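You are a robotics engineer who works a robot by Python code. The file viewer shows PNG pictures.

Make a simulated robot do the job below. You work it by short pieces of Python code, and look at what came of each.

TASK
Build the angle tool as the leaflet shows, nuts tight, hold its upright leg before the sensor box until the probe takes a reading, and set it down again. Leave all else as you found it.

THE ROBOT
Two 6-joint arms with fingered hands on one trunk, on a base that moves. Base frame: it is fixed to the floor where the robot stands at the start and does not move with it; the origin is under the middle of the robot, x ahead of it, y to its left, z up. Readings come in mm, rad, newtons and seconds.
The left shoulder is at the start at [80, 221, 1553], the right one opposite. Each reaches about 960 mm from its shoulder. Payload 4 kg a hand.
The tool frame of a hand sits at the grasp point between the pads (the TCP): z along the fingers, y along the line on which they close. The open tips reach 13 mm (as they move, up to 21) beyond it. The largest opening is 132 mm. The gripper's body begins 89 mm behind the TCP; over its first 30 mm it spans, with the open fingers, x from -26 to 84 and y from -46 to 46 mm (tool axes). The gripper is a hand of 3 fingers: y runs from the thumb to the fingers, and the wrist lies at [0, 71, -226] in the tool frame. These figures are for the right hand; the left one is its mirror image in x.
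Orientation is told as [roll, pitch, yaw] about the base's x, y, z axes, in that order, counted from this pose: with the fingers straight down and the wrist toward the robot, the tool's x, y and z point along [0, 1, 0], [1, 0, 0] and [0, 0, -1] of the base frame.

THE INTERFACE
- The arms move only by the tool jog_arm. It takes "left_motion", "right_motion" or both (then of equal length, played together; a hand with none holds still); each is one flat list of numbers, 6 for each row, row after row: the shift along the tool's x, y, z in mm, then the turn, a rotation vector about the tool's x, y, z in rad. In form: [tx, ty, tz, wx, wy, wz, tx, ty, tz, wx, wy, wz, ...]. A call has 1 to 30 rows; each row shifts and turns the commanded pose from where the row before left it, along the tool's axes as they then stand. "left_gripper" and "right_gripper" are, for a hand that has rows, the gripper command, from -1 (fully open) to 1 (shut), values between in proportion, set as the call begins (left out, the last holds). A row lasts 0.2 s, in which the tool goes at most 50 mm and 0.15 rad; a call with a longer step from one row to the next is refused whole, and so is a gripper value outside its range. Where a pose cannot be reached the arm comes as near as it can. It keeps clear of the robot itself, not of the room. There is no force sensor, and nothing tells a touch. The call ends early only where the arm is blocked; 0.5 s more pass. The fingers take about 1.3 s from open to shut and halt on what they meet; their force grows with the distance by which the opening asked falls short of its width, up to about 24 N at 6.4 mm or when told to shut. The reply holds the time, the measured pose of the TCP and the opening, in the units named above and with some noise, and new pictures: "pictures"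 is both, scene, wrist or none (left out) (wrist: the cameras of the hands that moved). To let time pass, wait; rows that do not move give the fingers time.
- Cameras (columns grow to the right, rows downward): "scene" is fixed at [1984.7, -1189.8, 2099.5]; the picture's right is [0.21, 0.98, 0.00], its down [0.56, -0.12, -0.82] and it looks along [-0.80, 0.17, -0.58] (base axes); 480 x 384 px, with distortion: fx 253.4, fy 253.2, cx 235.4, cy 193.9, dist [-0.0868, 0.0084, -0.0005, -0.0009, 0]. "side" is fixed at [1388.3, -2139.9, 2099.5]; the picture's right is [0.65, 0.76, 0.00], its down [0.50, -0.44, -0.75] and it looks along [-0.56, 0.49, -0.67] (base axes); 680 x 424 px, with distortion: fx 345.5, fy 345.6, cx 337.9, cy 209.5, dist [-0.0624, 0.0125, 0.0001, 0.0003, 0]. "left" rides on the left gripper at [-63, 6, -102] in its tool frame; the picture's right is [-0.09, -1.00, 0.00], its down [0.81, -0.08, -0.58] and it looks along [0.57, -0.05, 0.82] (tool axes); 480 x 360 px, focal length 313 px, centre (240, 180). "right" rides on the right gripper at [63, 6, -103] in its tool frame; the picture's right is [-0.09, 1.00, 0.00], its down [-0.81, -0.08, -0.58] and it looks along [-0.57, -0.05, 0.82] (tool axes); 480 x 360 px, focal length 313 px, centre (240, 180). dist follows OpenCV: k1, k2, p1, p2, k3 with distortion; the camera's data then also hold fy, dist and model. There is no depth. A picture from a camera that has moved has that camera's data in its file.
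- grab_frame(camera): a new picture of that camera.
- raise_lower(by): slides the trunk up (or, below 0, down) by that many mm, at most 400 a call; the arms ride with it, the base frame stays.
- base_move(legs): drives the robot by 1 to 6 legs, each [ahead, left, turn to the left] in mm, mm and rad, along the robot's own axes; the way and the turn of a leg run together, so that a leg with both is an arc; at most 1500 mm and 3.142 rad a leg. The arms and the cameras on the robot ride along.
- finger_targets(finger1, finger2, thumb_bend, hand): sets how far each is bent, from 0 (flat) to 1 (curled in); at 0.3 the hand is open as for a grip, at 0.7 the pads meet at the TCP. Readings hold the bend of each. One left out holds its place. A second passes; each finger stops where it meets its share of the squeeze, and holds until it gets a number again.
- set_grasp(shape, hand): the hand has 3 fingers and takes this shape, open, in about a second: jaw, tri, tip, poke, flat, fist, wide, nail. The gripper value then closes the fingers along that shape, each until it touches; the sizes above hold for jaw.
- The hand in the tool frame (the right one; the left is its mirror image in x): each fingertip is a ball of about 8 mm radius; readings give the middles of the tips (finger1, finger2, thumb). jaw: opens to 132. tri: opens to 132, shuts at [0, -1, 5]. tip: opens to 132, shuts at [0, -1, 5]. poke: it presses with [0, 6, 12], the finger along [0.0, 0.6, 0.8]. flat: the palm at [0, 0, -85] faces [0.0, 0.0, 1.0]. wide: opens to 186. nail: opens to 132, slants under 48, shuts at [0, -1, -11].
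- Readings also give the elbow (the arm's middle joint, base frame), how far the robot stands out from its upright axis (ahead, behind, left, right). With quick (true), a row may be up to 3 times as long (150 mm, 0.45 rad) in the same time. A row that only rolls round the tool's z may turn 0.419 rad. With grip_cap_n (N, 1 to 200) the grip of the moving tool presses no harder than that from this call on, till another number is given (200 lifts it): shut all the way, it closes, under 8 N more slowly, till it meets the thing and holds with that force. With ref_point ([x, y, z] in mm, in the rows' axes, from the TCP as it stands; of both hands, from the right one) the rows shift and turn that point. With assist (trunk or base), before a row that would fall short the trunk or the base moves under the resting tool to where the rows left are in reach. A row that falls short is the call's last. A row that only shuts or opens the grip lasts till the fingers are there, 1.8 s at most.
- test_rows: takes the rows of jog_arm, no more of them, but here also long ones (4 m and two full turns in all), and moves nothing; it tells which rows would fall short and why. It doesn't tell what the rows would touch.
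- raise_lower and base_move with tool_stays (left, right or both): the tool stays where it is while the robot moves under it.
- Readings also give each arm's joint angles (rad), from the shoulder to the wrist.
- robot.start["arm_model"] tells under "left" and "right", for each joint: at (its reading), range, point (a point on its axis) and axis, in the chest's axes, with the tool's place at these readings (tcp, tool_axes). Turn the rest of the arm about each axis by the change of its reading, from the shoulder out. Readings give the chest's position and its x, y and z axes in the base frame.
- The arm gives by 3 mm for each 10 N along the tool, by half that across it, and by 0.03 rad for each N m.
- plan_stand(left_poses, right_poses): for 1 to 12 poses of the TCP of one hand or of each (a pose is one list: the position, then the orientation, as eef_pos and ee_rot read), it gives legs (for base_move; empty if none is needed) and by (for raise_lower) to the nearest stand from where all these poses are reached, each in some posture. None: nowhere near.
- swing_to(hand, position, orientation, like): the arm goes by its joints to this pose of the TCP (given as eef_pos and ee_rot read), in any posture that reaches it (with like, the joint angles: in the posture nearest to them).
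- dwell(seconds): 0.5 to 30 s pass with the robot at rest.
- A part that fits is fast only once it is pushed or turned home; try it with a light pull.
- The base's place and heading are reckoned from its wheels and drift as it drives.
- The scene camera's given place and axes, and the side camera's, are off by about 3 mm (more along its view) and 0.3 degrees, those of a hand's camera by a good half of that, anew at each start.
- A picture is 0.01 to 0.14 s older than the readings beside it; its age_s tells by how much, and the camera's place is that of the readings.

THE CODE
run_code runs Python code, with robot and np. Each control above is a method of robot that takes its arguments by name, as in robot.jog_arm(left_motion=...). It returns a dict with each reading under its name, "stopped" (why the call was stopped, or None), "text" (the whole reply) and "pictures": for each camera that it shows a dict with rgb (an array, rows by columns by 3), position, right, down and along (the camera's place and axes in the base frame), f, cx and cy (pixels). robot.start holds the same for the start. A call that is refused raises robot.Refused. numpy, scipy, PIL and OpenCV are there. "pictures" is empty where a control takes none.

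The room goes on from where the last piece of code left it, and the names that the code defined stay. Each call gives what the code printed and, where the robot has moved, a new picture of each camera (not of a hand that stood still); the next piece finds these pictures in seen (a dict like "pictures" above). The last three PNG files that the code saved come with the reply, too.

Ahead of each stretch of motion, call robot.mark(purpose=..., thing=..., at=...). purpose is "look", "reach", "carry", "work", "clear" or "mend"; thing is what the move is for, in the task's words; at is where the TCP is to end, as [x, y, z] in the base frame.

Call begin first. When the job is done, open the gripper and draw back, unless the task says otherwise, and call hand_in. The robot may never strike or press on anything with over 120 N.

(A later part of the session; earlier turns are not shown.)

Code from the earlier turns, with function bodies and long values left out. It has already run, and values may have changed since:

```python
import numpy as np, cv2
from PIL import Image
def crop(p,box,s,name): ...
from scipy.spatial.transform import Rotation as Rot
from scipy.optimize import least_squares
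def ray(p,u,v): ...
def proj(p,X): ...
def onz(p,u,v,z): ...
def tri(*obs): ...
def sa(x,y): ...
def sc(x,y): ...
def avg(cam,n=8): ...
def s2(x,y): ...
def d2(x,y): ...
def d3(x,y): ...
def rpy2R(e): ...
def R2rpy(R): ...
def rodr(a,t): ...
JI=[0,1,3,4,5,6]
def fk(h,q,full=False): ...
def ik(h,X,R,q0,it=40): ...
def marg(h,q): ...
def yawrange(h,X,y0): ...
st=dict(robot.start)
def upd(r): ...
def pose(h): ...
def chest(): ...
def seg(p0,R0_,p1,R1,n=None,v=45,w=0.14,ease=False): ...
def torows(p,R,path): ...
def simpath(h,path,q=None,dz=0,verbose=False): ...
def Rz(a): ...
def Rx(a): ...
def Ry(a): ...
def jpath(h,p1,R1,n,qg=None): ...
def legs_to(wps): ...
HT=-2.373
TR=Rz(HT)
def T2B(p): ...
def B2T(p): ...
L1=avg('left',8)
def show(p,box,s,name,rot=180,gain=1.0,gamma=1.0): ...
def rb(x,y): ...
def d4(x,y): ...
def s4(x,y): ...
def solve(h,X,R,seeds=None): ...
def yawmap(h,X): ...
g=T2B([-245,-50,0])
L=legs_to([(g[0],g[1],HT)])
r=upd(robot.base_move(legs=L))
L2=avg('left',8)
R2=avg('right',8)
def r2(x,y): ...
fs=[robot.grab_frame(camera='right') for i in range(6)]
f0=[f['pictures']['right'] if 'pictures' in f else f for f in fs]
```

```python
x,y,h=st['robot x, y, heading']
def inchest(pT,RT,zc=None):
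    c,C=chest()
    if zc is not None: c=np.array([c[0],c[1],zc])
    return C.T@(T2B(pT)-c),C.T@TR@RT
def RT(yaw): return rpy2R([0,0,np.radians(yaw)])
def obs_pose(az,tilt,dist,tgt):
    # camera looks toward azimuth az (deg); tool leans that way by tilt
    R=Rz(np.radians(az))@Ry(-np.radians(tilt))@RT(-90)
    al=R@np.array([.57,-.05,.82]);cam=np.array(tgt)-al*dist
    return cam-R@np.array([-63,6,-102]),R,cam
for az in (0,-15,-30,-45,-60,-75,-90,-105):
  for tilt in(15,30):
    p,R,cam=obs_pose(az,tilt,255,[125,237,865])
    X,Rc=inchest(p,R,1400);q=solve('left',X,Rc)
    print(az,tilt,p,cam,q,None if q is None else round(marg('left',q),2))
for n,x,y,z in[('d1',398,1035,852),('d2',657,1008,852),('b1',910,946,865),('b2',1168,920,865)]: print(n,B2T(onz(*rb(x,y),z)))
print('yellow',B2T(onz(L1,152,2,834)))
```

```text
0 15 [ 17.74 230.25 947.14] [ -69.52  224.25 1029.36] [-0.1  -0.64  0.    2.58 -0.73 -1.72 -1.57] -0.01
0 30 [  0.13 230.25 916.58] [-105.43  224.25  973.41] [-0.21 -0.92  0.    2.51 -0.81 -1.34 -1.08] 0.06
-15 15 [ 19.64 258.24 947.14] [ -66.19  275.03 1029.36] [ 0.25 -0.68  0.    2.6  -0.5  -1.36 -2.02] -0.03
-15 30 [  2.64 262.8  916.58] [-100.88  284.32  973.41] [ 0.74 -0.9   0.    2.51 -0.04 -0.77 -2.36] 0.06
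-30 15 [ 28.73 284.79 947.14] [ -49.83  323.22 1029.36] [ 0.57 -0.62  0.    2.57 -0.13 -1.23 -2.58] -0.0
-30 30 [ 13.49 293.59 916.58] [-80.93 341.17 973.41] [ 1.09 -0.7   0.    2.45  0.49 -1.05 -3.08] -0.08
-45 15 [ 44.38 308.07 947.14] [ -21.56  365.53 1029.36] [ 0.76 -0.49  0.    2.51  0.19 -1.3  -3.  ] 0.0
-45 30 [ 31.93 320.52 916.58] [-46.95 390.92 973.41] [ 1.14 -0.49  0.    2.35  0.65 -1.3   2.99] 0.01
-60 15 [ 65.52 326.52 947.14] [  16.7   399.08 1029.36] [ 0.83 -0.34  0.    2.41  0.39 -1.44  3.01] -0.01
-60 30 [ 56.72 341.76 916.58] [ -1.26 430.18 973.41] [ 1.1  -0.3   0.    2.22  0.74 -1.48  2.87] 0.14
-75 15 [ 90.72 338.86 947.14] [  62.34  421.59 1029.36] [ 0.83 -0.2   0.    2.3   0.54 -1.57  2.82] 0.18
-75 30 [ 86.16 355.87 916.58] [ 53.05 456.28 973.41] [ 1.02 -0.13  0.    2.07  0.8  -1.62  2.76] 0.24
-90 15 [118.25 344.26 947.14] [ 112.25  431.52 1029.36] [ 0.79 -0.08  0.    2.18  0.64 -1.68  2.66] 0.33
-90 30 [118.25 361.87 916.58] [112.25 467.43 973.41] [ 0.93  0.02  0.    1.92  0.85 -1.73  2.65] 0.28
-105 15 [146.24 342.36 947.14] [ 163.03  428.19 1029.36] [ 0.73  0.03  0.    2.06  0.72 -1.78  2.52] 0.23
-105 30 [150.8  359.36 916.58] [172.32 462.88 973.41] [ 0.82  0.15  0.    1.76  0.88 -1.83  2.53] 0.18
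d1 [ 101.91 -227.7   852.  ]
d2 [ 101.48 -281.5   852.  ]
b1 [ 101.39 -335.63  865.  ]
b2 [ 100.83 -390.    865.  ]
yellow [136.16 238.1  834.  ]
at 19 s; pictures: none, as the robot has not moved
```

```python
def Rc2rpyB(RT_): return [float(v) for v in R2rpy(TR@RT_)]
def poseT(h):
    p,R=pose(h);return B2T(p),TR.T@R
p,R,cam=obs_pose(-90,27,265,[125,237,860])
print(p,cam)
pup=p+[0,0,140]
X,Rc=inchest(pup,R);q=solve('left',X,Rc);print(q,marg('left',q))
for zc in(1310,1410,1480):
    X,Rc=inchest(p,R,zc);qq=solve('left',X,Rc);print(zc,qq,marg('left',qq))
c,C=chest();q0=np.array(st['left_joint angles'])
for s in np.linspace(0,1,9):
    x,r=fk('left',q0+(q-q0)*s);pp=B2T(C@x+c);rr=TR.T@C@r
    print(pp,pp+rr@[0,80,5],pp+rr@[0,-80,5])
robot.mark(purpose='reach',thing='dowel pin',at=list(map(float,T2B([102,-228,850]))))
r=upd(robot.set_grasp(shape='tip',hand='right'));print(r['text'])
```

```text
[117.75 367.8  922.76] [111.75 470.24 985.04]
[ 0.92  0.01  0.    1.93  0.81 -1.71  2.61] 0.298711943033958
1310 [ 0.92  0.11  0.    2.12  0.87 -1.91  2.84] 0.09689019147096145
1410 [ 0.92  0.01  0.    1.93  0.82 -1.71  2.62] 0.2949129028273536
1480 [ 0.92 -0.02  0.    1.76  0.8  -1.57  2.47] 0.4350852864204291
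[ 257.77  322.76 1063.21] [ 259.81  242.77 1058.44] [ 259.65  402.77 1058.77]
[ 291.34  335.63 1078.38] [ 323.92  267.34 1104.83] [ 265.59  403.63 1044.63]
[ 304.57  375.23 1097.55] [ 351.54  340.76 1152.61] [ 265.94  411.11 1037.16]
[ 290.31  426.82 1104.09] [ 330.3   436.65 1172.87] [ 258.29  421.06 1030.83]
[ 252.25  468.6  1091.34] [ 266.62  516.51 1153.98] [ 243.81  426.8  1023.46]
[ 202.95  482.49 1065.39] [ 182.47  548.28 1106.35] [ 226.61  422.91 1017.27]
[ 157.89  462.68 1041.68] [ 105.04  521.07 1056.61] [ 211.56  408.23 1017.61]
[ 128.51  418.07 1037.29] [  54.78  449.38 1034.37] [ 201.92  386.66 1030.22]
[ 117.75  367.81 1062.74] [  37.74  365.53 1058.29] [ 197.75  365.54 1058.28]
time: 20.1
left_eef_pos: [67.6, -2091.2, 1062.4]
left_ee_rot: [0.4, 0.001, 2.339]
left_grip_width: 131.9
left_shape: jaw
left_bend: [0.3, 0.3, 0.3]
left_fingertips: [[-11.8, 74.0, 5.2], [11.8, 74.1, 5.1], [0.1, -75.2, 3.1]]
left_joint angles: [0.22, -0.031, 0.0, 1.988, -0.606, -1.436, -1.723]
left_elbow: [263.0, -1701.2, 1178.7]
right_eef_pos: [-352.7, -1578.9, 1039.0]
right_ee_rot: [-0.103, -0.001, -0.803]
right_grip_width: 132.0
right_shape: tip
right_bend: [0.3, 0.3, 0.3]
right_fingertips: [[11.9, 73.5, 5.3], [-11.5, 74.2, 5.4], [-0.8, -75.4, 3.8]]
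right_joint angles: [-0.003, -0.03, 0.0, 1.969, -0.716, -1.773, -1.74]
right_elbow: [-46.9, -1381.4, 1177.3]
trunk travel left (down, up): [-806.0, 34.0]
robot x, y, heading: [188.4, -1465.2, -2.376]
stands out: [542.0, 290.0, 456.0, 376.0]
chest position: [181.6, -1466.8, 1551.9]
chest axes: [[-0.7194, -0.6946, -0.0017], [0.6946, -0.7194, -0.0002], [-0.0011, -0.0013, 1.0]]
at 20 s; pictures: scene, side
```

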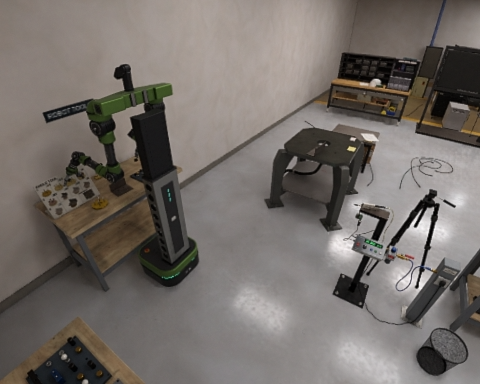

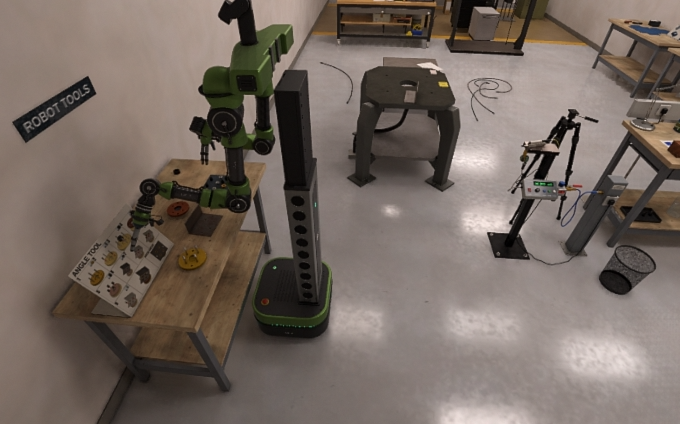

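```python
def gv(w): return float(np.clip(1-2*w/132,-1,1))
def rowmax(rows):
    a=np.array(rows).reshape(-1,6);return np.linalg.norm(a[:,:3],axis=1).max(),np.linalg.norm(a[:,3:],axis=1).max()
pL,RL=pose('left');pR,RR=pose('right')
pathL,q1=jpath('left',T2B(pup),TR@R,30,q)
print(q1,rowmax(torows(pL,RL,pathL)))
pathR=seg(pR,RR,T2B([102,-228,1052]),TR@RT(150),30)
print(min(simpath('right',pathR)[0]))
OBS=(p.copy(),R.copy())
```

```text
[ 0.92  0.01  0.    1.93  0.81 -1.71  2.61] (np.float64(16.173396590664133), np.float64(0.17269050575876324))
0.25
at 20 s; pictures: none, as the robot has not moved
```

```python
VIEWS={'left':[],'right':[]}
def snap(h,n=6,tag=''):
    p=avg(h,n);p['tcp'],p['R']=pose(h);p['tag']=tag;p['t']=st['time'];p['tips']=np.array(st[h+'_fingertips']);p['q']=np.array(st[h+'_joint angles']);VIEWS[h].append(p);return p
def brief(h):
    p,R=poseT(h);e=np.degrees(R2rpy(R));print(h,'T',p,'rpy',e,'w',st[h+'_grip_width'],'q',np.array(st[h+'_joint angles'])[JI],'tips',st[h+'_fingertips'],'zc',st['chest position'][2],'t',st['time'])
robot.mark(purpose='look',thing='yellow base',at=list(map(float,T2B(OBS[0]))))
r=upd(robot.swing_to(hand='left',position=list(map(float,T2B(pup))),orientation=Rc2rpyB(OBS[1]),like=[float(v) for v in q1]));brief('left')
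La=snap('left',tag='obs high')
robot.mark(purpose='reach',thing='dowel pin',at=list(map(float,T2B([102,-228,850]))))
pR,RR=pose('right');pathR=seg(pR,RR,T2B([102,-228,1052]),TR@RT(150))
r=upd(robot.jog_arm(right_motion=torows(pR,RR,pathR),right_gripper=gv(30)));brief('right')
Ra=snap('right',tag='tray high')
show(La,(0,0,480,360),3,'a.png',gain=1.5);show(Ra,(0,0,480,360),3,'b.png',gain=1.6)
```

```text
left T [ 117.44  367.46 1063.5 ] rpy [ 26.87   0.17 179.97] w 131.9 q [ 0.93 -0.    1.94  0.82 -1.72  2.6 ] tips [[-11.8, 74.0, 5.2], [11.8, 74.1, 5.1], [0.1, -75.2, 3.1]] zc 1553.3 t 25.6
right T [ 102.76 -227.62 1050.9 ] rpy [ -0.11   0.11 149.89] w 29.6 q [-0.33 -0.38  2.31 -0.51 -1.45 -2.35] tips [[13.0, 22.5, 5.4], [-12.0, 22.5, 4.7], [0.4, -23.8, 3.9]] zc 1552.3 t 28.7
at 29 s; pictures: scene, right, left, side, a.png, b.png
```

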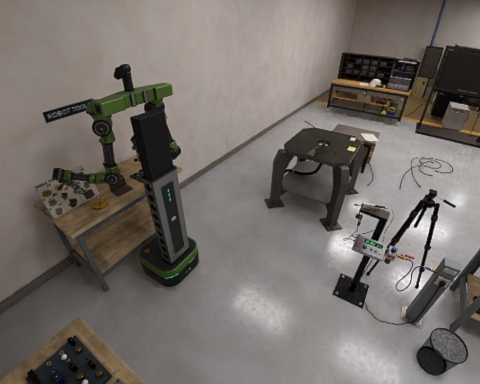

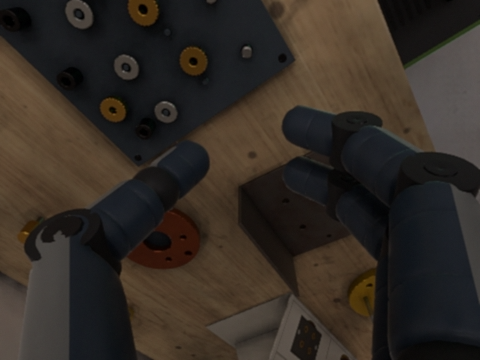

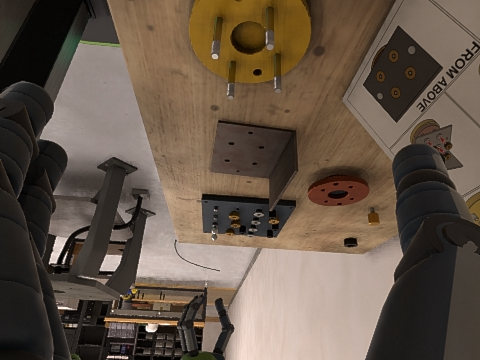

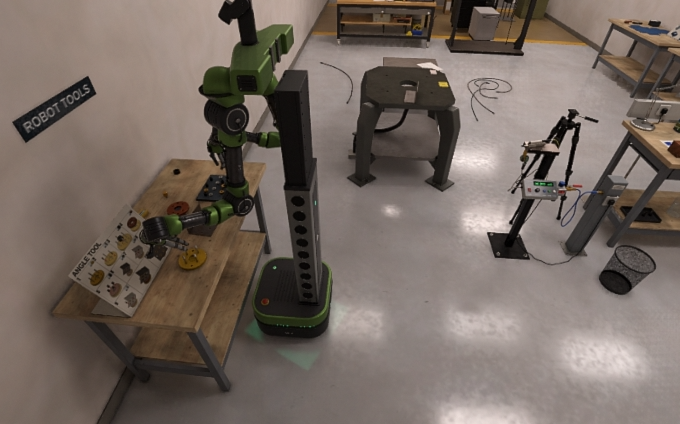

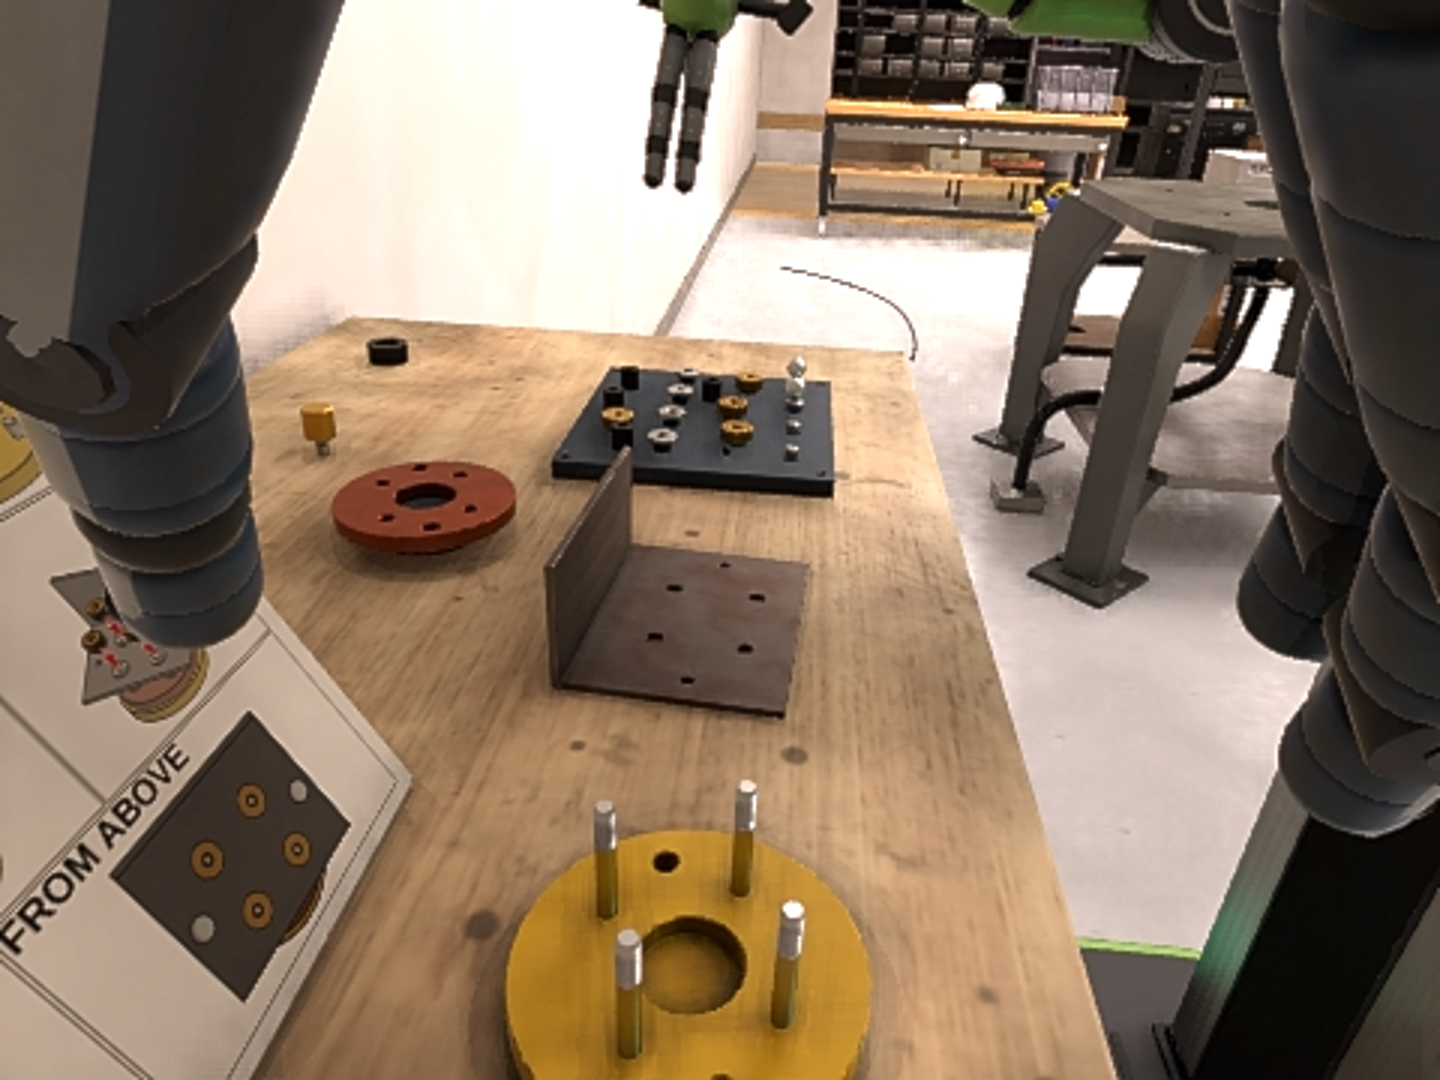

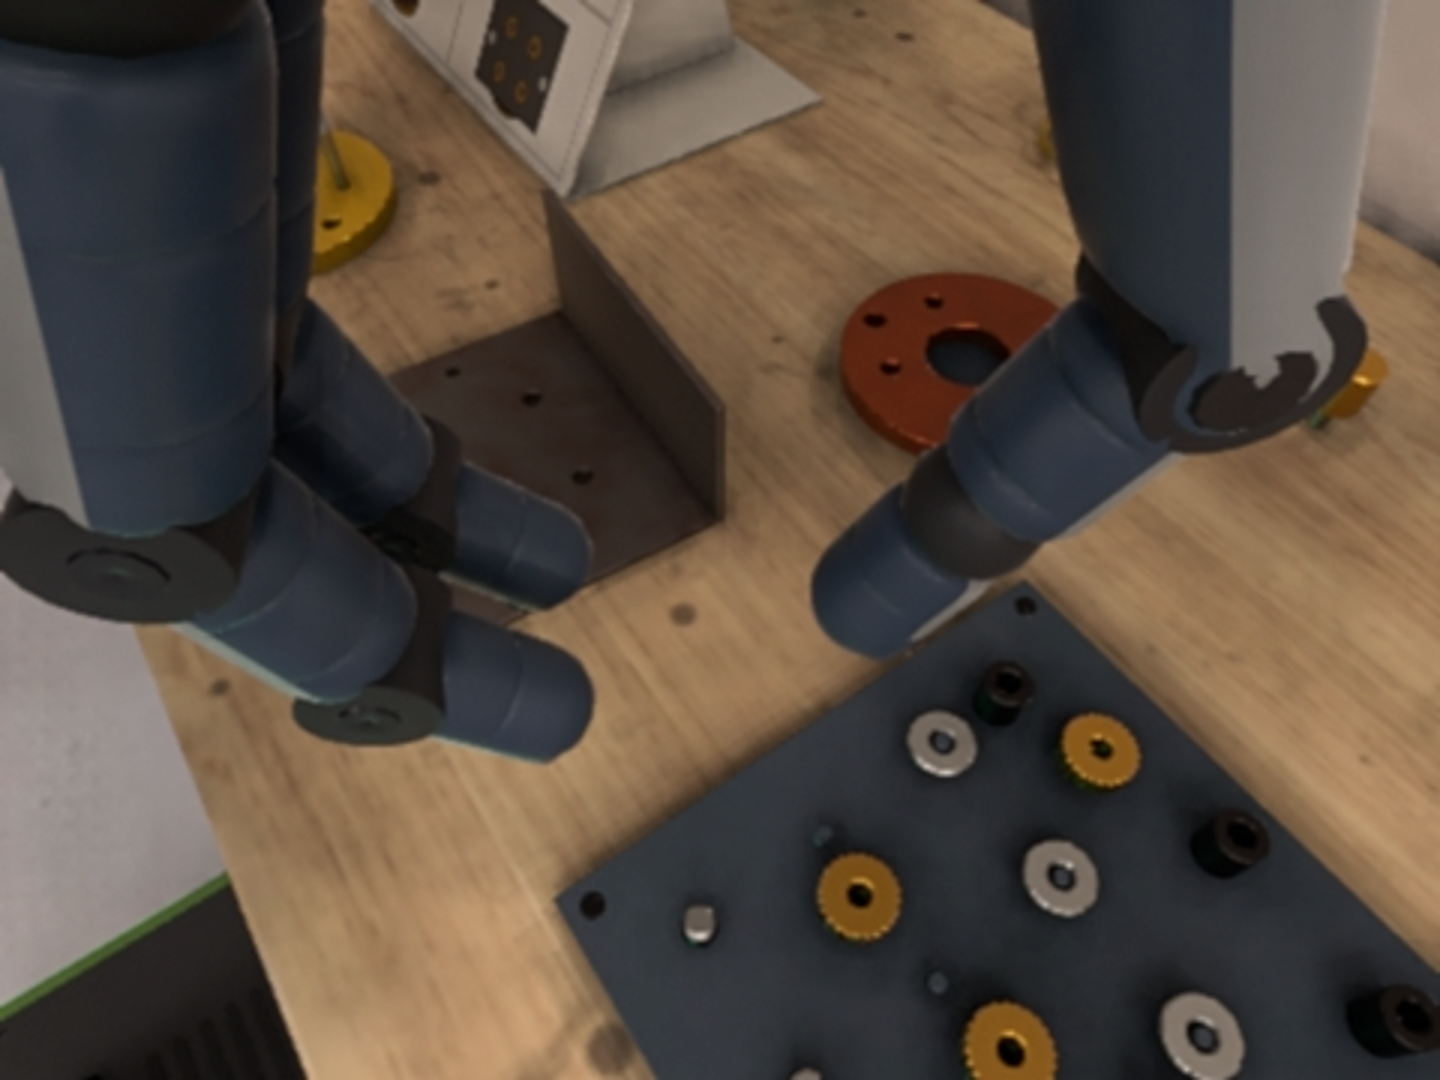

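```python
r=upd(robot.raise_lower(by=-140));brief('left');brief('right')
Lb=snap('left',tag='obs');Rb=snap('right',tag='dowel1 60')
show(Lb,(0,0,480,360),3,'a.png',gain=1.5);show(Rb,(0,0,480,360),3,'b.png',gain=1.6)
```

```text
left T [117.03 367.03 923.5 ] rpy [ 26.87   0.11 179.79] w 131.9 q [ 0.93 -0.    1.94  0.82 -1.71  2.6 ] tips [[-11.8, 74.0, 5.2], [11.8, 74.1, 5.1], [0.1, -75.2, 3.1]] zc 1413.9 t 31.1
right T [ 103.97 -227.81  912.1 ] rpy [ -0.11   0.11 149.89] w 29.8 q [-0.33 -0.38  2.31 -0.51 -1.45 -2.35] tips [[13.0, 22.5, 5.4], [-12.0, 22.5, 4.7], [0.4, -23.8, 3.9]] zc 1413.9 t 31.1
at 31 s; pictures: scene, right, left, side, a.png, b.png
```

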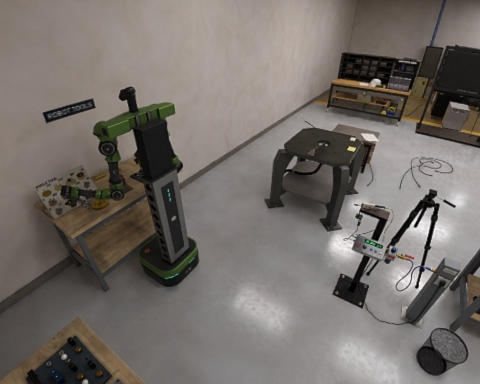

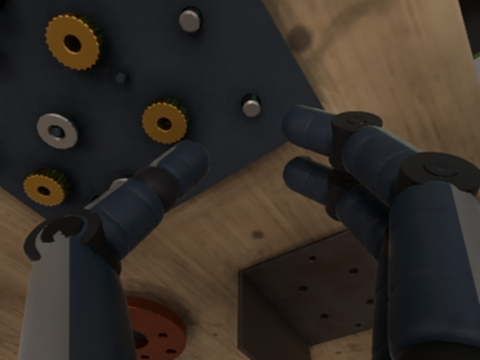

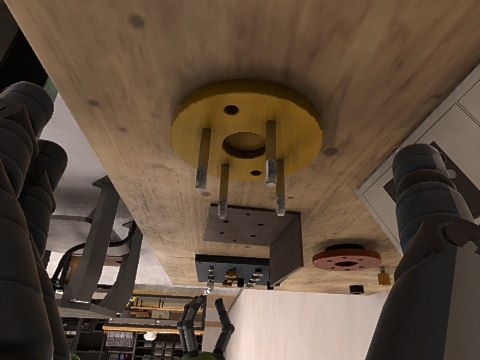

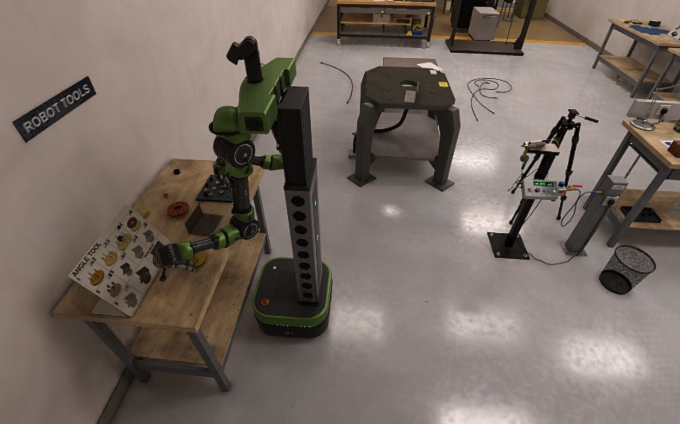

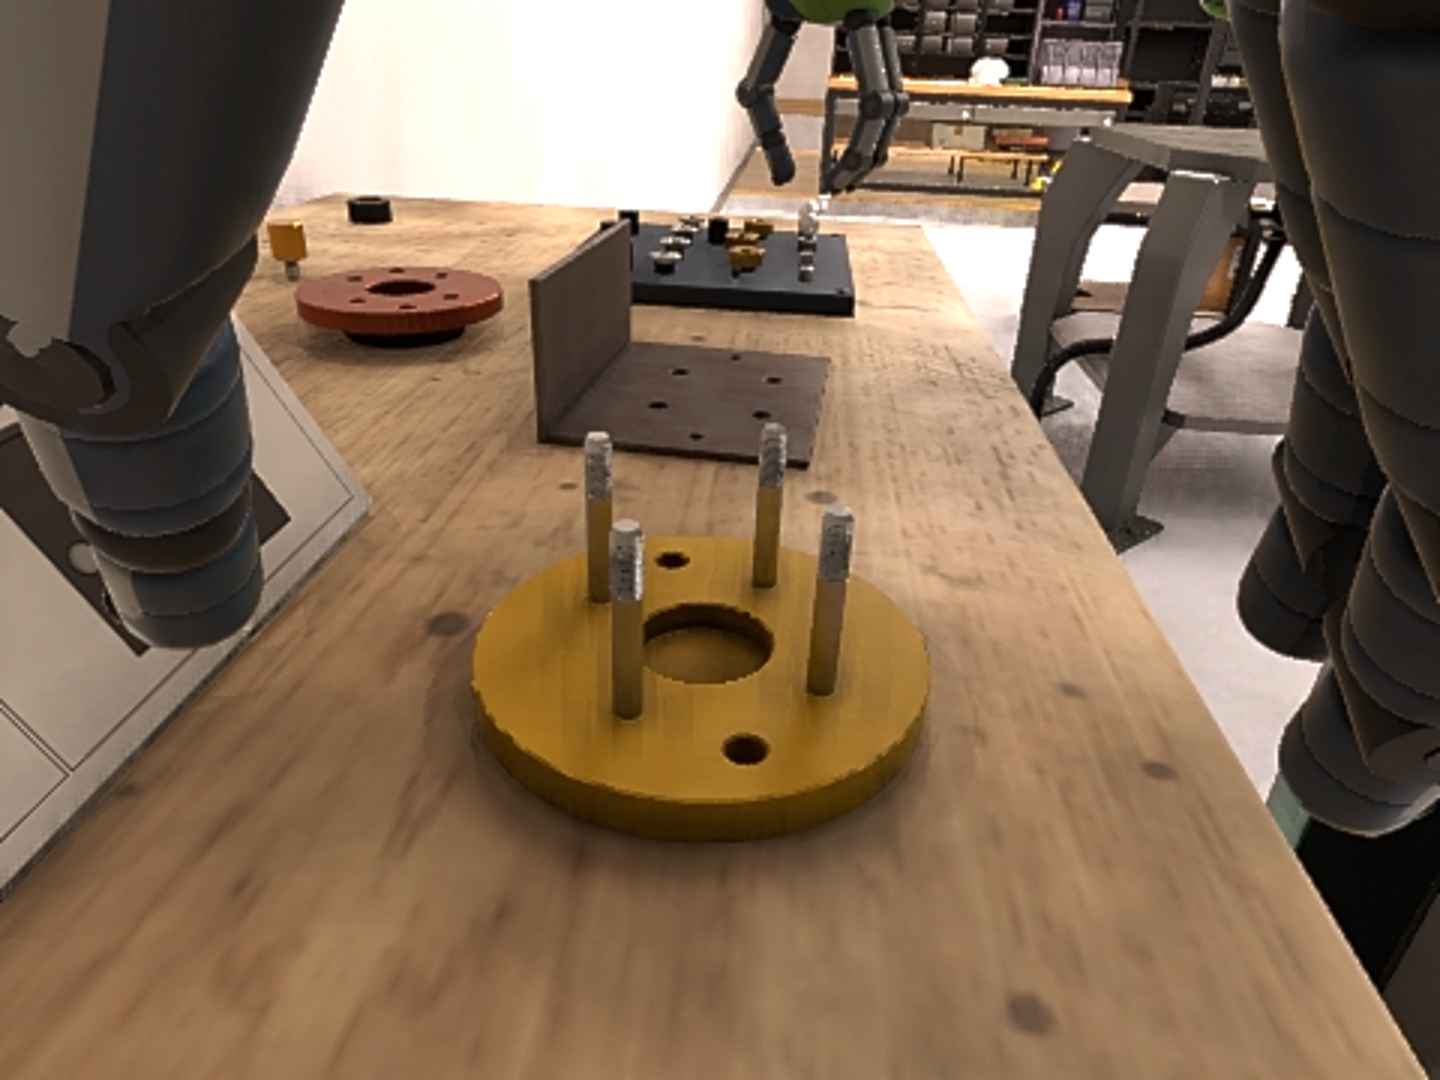

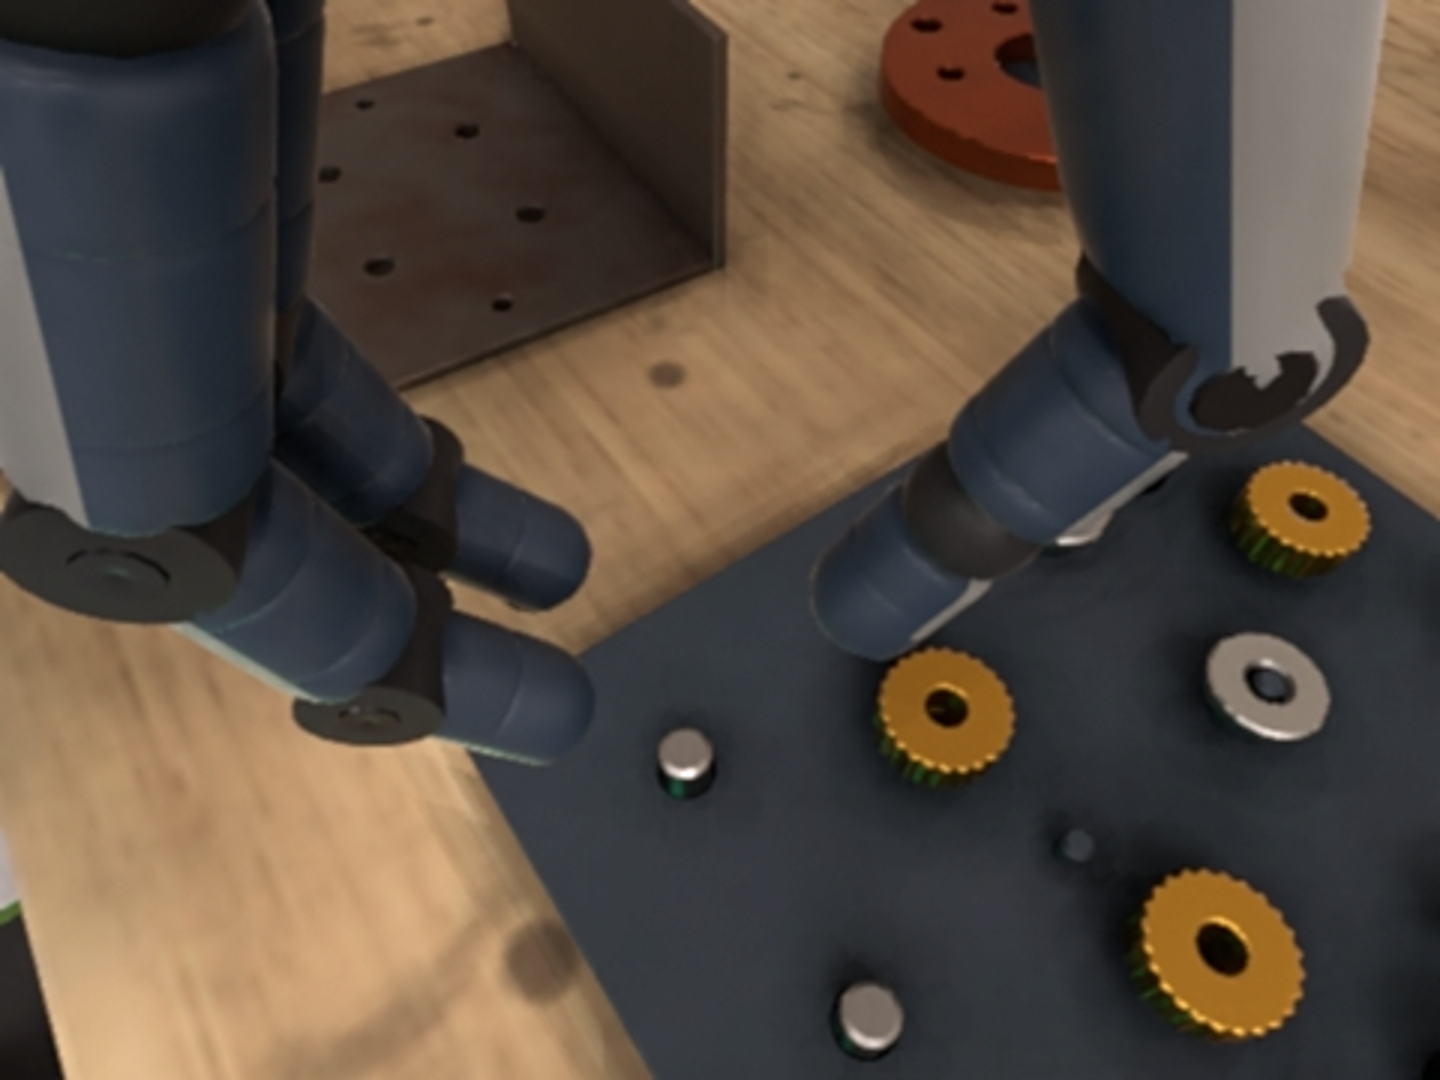

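```python
from scipy.ndimage import map_coordinates, gaussian_filter
def f3(p): return lambda x,y:(p,480-x/3-.5,360-y/3-.5)
la,lb,ra,rb_=f3(La),f3(Lb),f3(Ra),f3(Rb)
for n,a,b in[('studtop far-l',(604,806),(598,436)),('studtop far-r',(748,786),(774,427)),('studtop near-l',(628,936),(626,525)),('studtop near-r',(792,908),(839,512)),('holeA',(666,861),(672,560)),('centre',(690,964),(706,643)),
   ('spot',(484,925),(447,624)),('spot2',(794,755),(820,497)),('spot3',(987,995),(1071,690)),('ang h1',(688,680),(697,436)),('ang h2',(655,636),(658,405)),('ang h3',(745,648),(761,414)),('ang h4',(674,588),(680,371)),('ang h5',(757,597),(773,380)),('ang h6',(725,566),(736,357)),
   ('leg top near',(550,567),(534,280)),('leg top far',(629,447),(626,220)),('red c',(426,494),(402,287))]:
    X,e=tri(la(*a),lb(*b));print(n,B2T(X),e)
for n,a,b in[('dowel1',(699,920),(685,753)),('nut1',(860,896),(947,707)),('nut2',(1011,1049),(1222,948)),('w2',(1062,877),(1270,683)),('nut4',(1101,749),(1307,506)),('peg',(938,984),(1078,846)),('spot',(683,613),(666,375)),('spot',(608,1048),(541,963)),('ang h1',(452,372),(365,104)),('ang h2',(532,398),(467,131)),('ang h4',(583,477),(530,214)),('legtop far',(722,405),(722,38)),('redh',(875,319),(927,24))]:
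    X,e=tri(ra(*a),rb_(*b));print(n,B2T(X),e)
for p in VIEWS['right']+VIEWS['left']:
    print(p['R'].T@(p['position']-p['tcp']),(p['R'].T@np.array([p['right'],p['down'],p['along']]).T).T.ravel()*100)
```

```text
studtop far-l [161.52 224.27 884.83] [0.4, 0.4]
studtop far-r [111.37 207.38 884.53] [0.7, 0.7]
studtop near-l [144.27 277.63 885.02] [0.6, 0.6]
studtop near-r [ 94.1  260.06 883.67] [0.4, 0.4]
holeA [142.51 196.06 829.98] [0.7, 0.7]
centre [127.17 242.44 829.25] [0.2, 0.2]
spot [210.91 225.01 816.99] [1.1, 1.1]
spot2 [ 89.85 108.03 815.78] [0.6, 0.6]
spot3 [ 16.13 232.98 815.96] [0.3, 0.3]
ang h1 [147.7   60.06 820.34] [0.2, 0.2]
ang h2 [171.64  19.05 819.25] [0.3, 0.3]
ang h3 [118.75  25.89 820.61] [0.3, 0.3]
ang h4 [166.8 -34.3 820.4] [0.1, 0.1]
ang h5 [114.34 -33.68 818.85] [0.2, 0.2]
ang h6 [137.16 -67.39 820.25] [0.3, 0.3]
leg top near [218.04  72.05 891.58] [0.8, 0.8]
leg top far [205.45 -90.83 890.41] [0.9, 0.9]
red c [347.89 -98.68 841.66] [0.2, 0.2]
dowel1 [ 103.5  -218.05  834.9 ] [0.1, 0.1]
nut1 [ 147.23 -244.16  848.48] [0.2, 0.2]
nut2 [ 155.33 -302.35  847.29] [0.5, 0.5]
w2 [ 204.33 -276.88  846.53] [0.2, 0.2]
nut4 [ 246.67 -254.74  848.59] [0.1, 0.1]
peg [ 152.33 -276.89  839.17] [0.1, 0.1]
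spot [ 169.86 -109.43  814.58] [0.1, 0.1]
spot [  59.62 -226.96  799.77] [0.1, 0.1]
ang h1 [151.95  67.28 821.47] [0.1, 0.1]
ang h2 [175.34  28.92 821.7 ] [0.2, 0.2]
ang h4 [170.21 -28.08 822.37] [0.3, 0.3]
legtop far [210.66 -79.67 889.71] [0.1, 0.1]
redh [327.98 -42.69 845.63] [0.2, 0.2]
[  64.97    5.75 -103.24] [ -9.1   99.59   0.22 -81.58  -7.32 -57.37 -57.12  -5.39  81.9 ]
[  65.63    5.61 -103.04] [ -9.04  99.58   0.2  -81.55  -7.28 -57.42 -57.17  -5.35  81.88]
[ -63.33    7.19 -103.64] [ -9.19 -99.58   0.21  81.4   -7.64 -57.6   57.37  -5.13  81.74]
[ -63.8     5.17 -103.08] [ -9.25 -99.57   0.07  81.52  -7.62 -57.41  57.18  -5.25  81.89]
at 31 s; pictures: none, as the robot has not moved
```

```python
def camT(p):
    return dict(o=B2T(p['position']),M=TR.T@np.array([p['right'],p['down'],p['along']]).T,f=p['f'],img=p)
def cmod(c,d):   # d: shift (mm, T axes), turn (mrad, camera axes)
    return dict(c,o=c['o']+d[:3],M=c['M']@Rot.from_rotvec(np.array(d[3:6])/1000).as_matrix())
CX,CY=239.5,179.5
def pj(c,X):
    Y=(np.atleast_2d(X)-c['o'])@c['M'];return np.c_[CX+c['f']*Y[:,0]/Y[:,2],CY+c['f']*Y[:,1]/Y[:,2]]
def bz(c,u,v,z):
    r=c['M']@np.array([(u-CX)/c['f'],(v-CY)/c['f'],1]);return c['o']+r*(z-c['o'][2])/r[2]
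def fimg(p):
    if 'fl' not in p: p['fl']=np.stack([gaussian_filter(p['rgb'][...,k].astype(float),0.5) for k in range(3)],-1)
    return p['fl']
def circ(C,r,a0=0,a1=360,n=36,R=None):
    t=np.radians(np.linspace(a0,a1,n,endpoint=(a1-a0)<360));P=np.c_[r*np.cos(t),r*np.sin(t),0*t]
    return np.array(C)+(P if R is None else P@R.T)
def arc(c,C,r,a0,a1,n=20,R=None):   # angles counted from the direction toward the camera
    d=c['o']-np.array(C)
    if R is not None: d=R.T@d
    a=np.degrees(np.arctan2(d[1],d[0]));return circ(C,r,a+a0,a+a1,n,R)
def sil(c,C,r,z0,z1,s,n=10,R=None):  # silhouette line of an upright cylinder, z0..z1 from C
    R=np.eye(3) if R is None else R
    d=R.T@(c['o']-np.array(C));D=np.hypot(d[0],d[1]);a=np.arctan2(d[1],d[0])+s*np.arccos(r/D)
    z=np.linspace(z0,z1,n);return np.array(C)+np.c_[r*np.cos(a)+0*z,r*np.sin(a)+0*z,z]@R.T
def sph(c,C,r,a0=0,a1=360,n=24):  # angles in the picture (0 right, 90 down)
    d=np.array(C)-c['o'];D=np.linalg.norm(d);d=d/D;e1=c['M'][:,0]-d*(d@c['M'][:,0]);e1/=np.linalg.norm(e1);e2=np.cross(d,e1)
    t=np.radians(np.linspace(a0,a1,n,endpoint=(a1-a0)<360));rr=r*np.sqrt(1-r*r/D/D)
    return np.array(C)-d*r*r/D+rr*(np.outer(np.cos(t),e1)+np.outer(np.sin(t),e2))
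def lin(a,b,n=10): return np.array(a)+np.outer(np.linspace(0,1,n),np.array(b)-np.array(a))
def edges(c,X,rng,thr=2.0):
    U=pj(c,X);Tg=np.gradient(U,axis=0);Tg/=np.linalg.norm(Tg,axis=1)[:,None]+1e-9;N=np.c_[-Tg[:,1],Tg[:,0]]
    s=np.arange(-rng-1,rng+1.01,.25);F=fimg(c['img']);G=0
    for tt in(-.5,.5):
        P=U[:,None]+N[:,None]*s[None,:,None]+Tg[:,None]*tt
        G=G+np.stack([map_coordinates(F[...,k],[P[...,1],P[...,0]],order=1,mode='nearest') for k in range(3)],-1)/2
    g=np.linalg.norm(G[:,4:]-G[:,:-4],axis=2)/1.7;ss=s[2:-2]
    g=gaussian_filter(g,(0,1));w=np.exp(-.5*(ss/(1.2*rng))**2)
    pk=np.zeros_like(g,bool);pk[:,1:-1]=(g[:,1:-1]>=g[:,:-2])&(g[:,1:-1]>g[:,2:])
    i=np.clip((g*w*pk).argmax(1),1,len(ss)-2);k=np.arange(len(U))
    a,b,cc=g[k,i-1],g[k,i],g[k,i+1];off=np.clip(.5*(a-cc)/np.minimum(a-2*b+cc,-1e-9),-1,1)*.25
    ok=pk[k,i]&(b>thr)&(U[:,0]>2)&(U[:,0]<477)&(U[:,1]>2)&(U[:,1]<357)
    m=c['img'].get('mask')
    if m is not None: ok&=~m[np.clip(U[:,1].round().astype(int),0,359),np.clip(U[:,0].round().astype(int),0,479)]
    return U+N*(ss[i]+off)[:,None],N,ok*np.minimum(1,np.sqrt(b/8))
def efit(model,x0,sig,rngs=(4,2.5,1.5,1.2),extra=None,px=.35):
    x0=np.array(x0,float);sig=np.array(sig,float);fr=sig>0;x=x0.copy()
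    for rng in rngs:
        ms=[edges(c,X,rng) for c,X in model(x)]
        def res(y,raw=False):
            xx=x0.copy();xx[fr]=y
            r=np.concatenate([((pj(c,X)-m)*N).sum(1)*w for (c,X),(m,N,w) in zip(model(xx),ms)])
            if raw: return r
            k=max(.4,rng*.3);r=np.sign(r)*k*np.sqrt(np.log1p((r/k)**2))/px
            return np.r_[r,(y-x0[fr])/sig[fr],extra(xx) if extra else []]
        so=least_squares(res,x[fr],method='lm',max_nfev=12*(fr.sum()+1));x[fr]=so.x
    r=res(so.x,True);r=r[r!=0];sd=np.zeros(len(x));sd[fr]=np.sqrt(np.diag(np.linalg.pinv(so.jac.T@so.jac)))
    return x,sd,(round(float(np.median(np.abs(r))),2),len(r))
def overlay(items,img,box,s,name=None,gain=1.6,gamma=.8,rot=True):
    a=(np.clip((img['rgb']/255.)**gamma*gain,0,1)*255).astype(np.uint8);box=[int(b) for b in box]
    im=np.array(Image.fromarray(a).crop(box).resize(((box[2]-box[0])*s,(box[3]-box[1])*s),Image.BICUBIC))
    for c,X in items:
        if c['img'] is img:
            for u,v in pj(c,X): cv2.circle(im,(int((u-box[0]+.5)*s*16-8),int((v-box[1]+.5)*s*16-8)),20,(0,255,0),-1,cv2.LINE_AA,4)
    if rot: im=im[::-1,::-1]
    if name: Image.fromarray(im).save(name)
    return im
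def side_by(ims,name):
    H=max(i.shape[0] for i in ims);Image.fromarray(np.hstack([np.pad(i,((0,H-i.shape[0]),(0,6),(0,0))) for i in ims])).save(name)
# yellow base: b=[a,l,ztop,azimuth of hole A]; dims
def studs(b,rs): return [np.array([b[0]+rs*np.cos(np.radians(b[3]+k)),b[1]+rs*np.sin(np.radians(b[3]+k)),b[2]]) for k in(45,135,225,315)]
def dholes(b,rd): return [np.array([b[0]+rd*np.cos(np.radians(b[3]+k)),b[1]+rd*np.sin(np.radians(b[3]+k)),b[2]]) for k in(0,180)]
def base_model(c,b,d,holes=(0,1),rec=True):
    R_,th,rs,rd,rh,rc,H,rst,rtop=d;C=np.array(b[:3]);o=[]
    o+=[circ(C,R_,n=72),arc(c,C-[0,0,th],R_,-60,60,20)]
    if rec:o+=[circ(C,rc,n=30)]
    for k in holes:o+=[circ(dholes(b,rd)[k],rh,n=16)]
    for s_ in studs(b,rs):
        o+=[sil(c,s_,rst,35,H-3,1,8),sil(c,s_,rst,35,H-3,-1,8),arc(c,s_+[0,0,H],rtop,120,240,5),arc(c,s_,rst,-60,60,5)]
    return [(c,X) for X in o]
cLa,cLb=camT(La),camT(Lb)
def m1(x): return base_model(cmod(cLa,x[13:19]),x[:4],x[4:13])+base_model(cmod(cLb,x[19:25]),x[:4],x[4:13])
x0=[127.5,242.4,829.5,-71.5, 65,14,38,48,5.3,19,55,4,3.3]+[0]*12
x,sd,q=efit(m1,x0,[5,5,5,3, 5,3,2,2,1,2,3,.5,.5]+[.7,.7,.7,1.5,1.5,1.5]*2);print(x,sd,q,sep='\n')
side_by([overlay(m1(x),La,(180,0,320,110),6),overlay(m1(x),Lb,(160,70,335,230),5)],'a.png')
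```

```text
[129.05 243.54 830.95 -72.06  65.31  13.51  37.97  48.23   5.38  20.59  51.26   3.26   3.65   0.13   0.67   0.11   0.24   1.69   4.14  -0.16  -0.69  -0.14
   0.95   1.8    2.28]
[0.58 1.68 1.63 0.09 0.46 0.2  0.27 0.36 0.09 0.16 0.48 0.04 0.31 0.54 0.54 0.67 1.26 1.21 1.15 0.54 0.54 0.65 1.11 1.22 1.04]
(0.27, 444)
at 31 s; pictures: a.png
```

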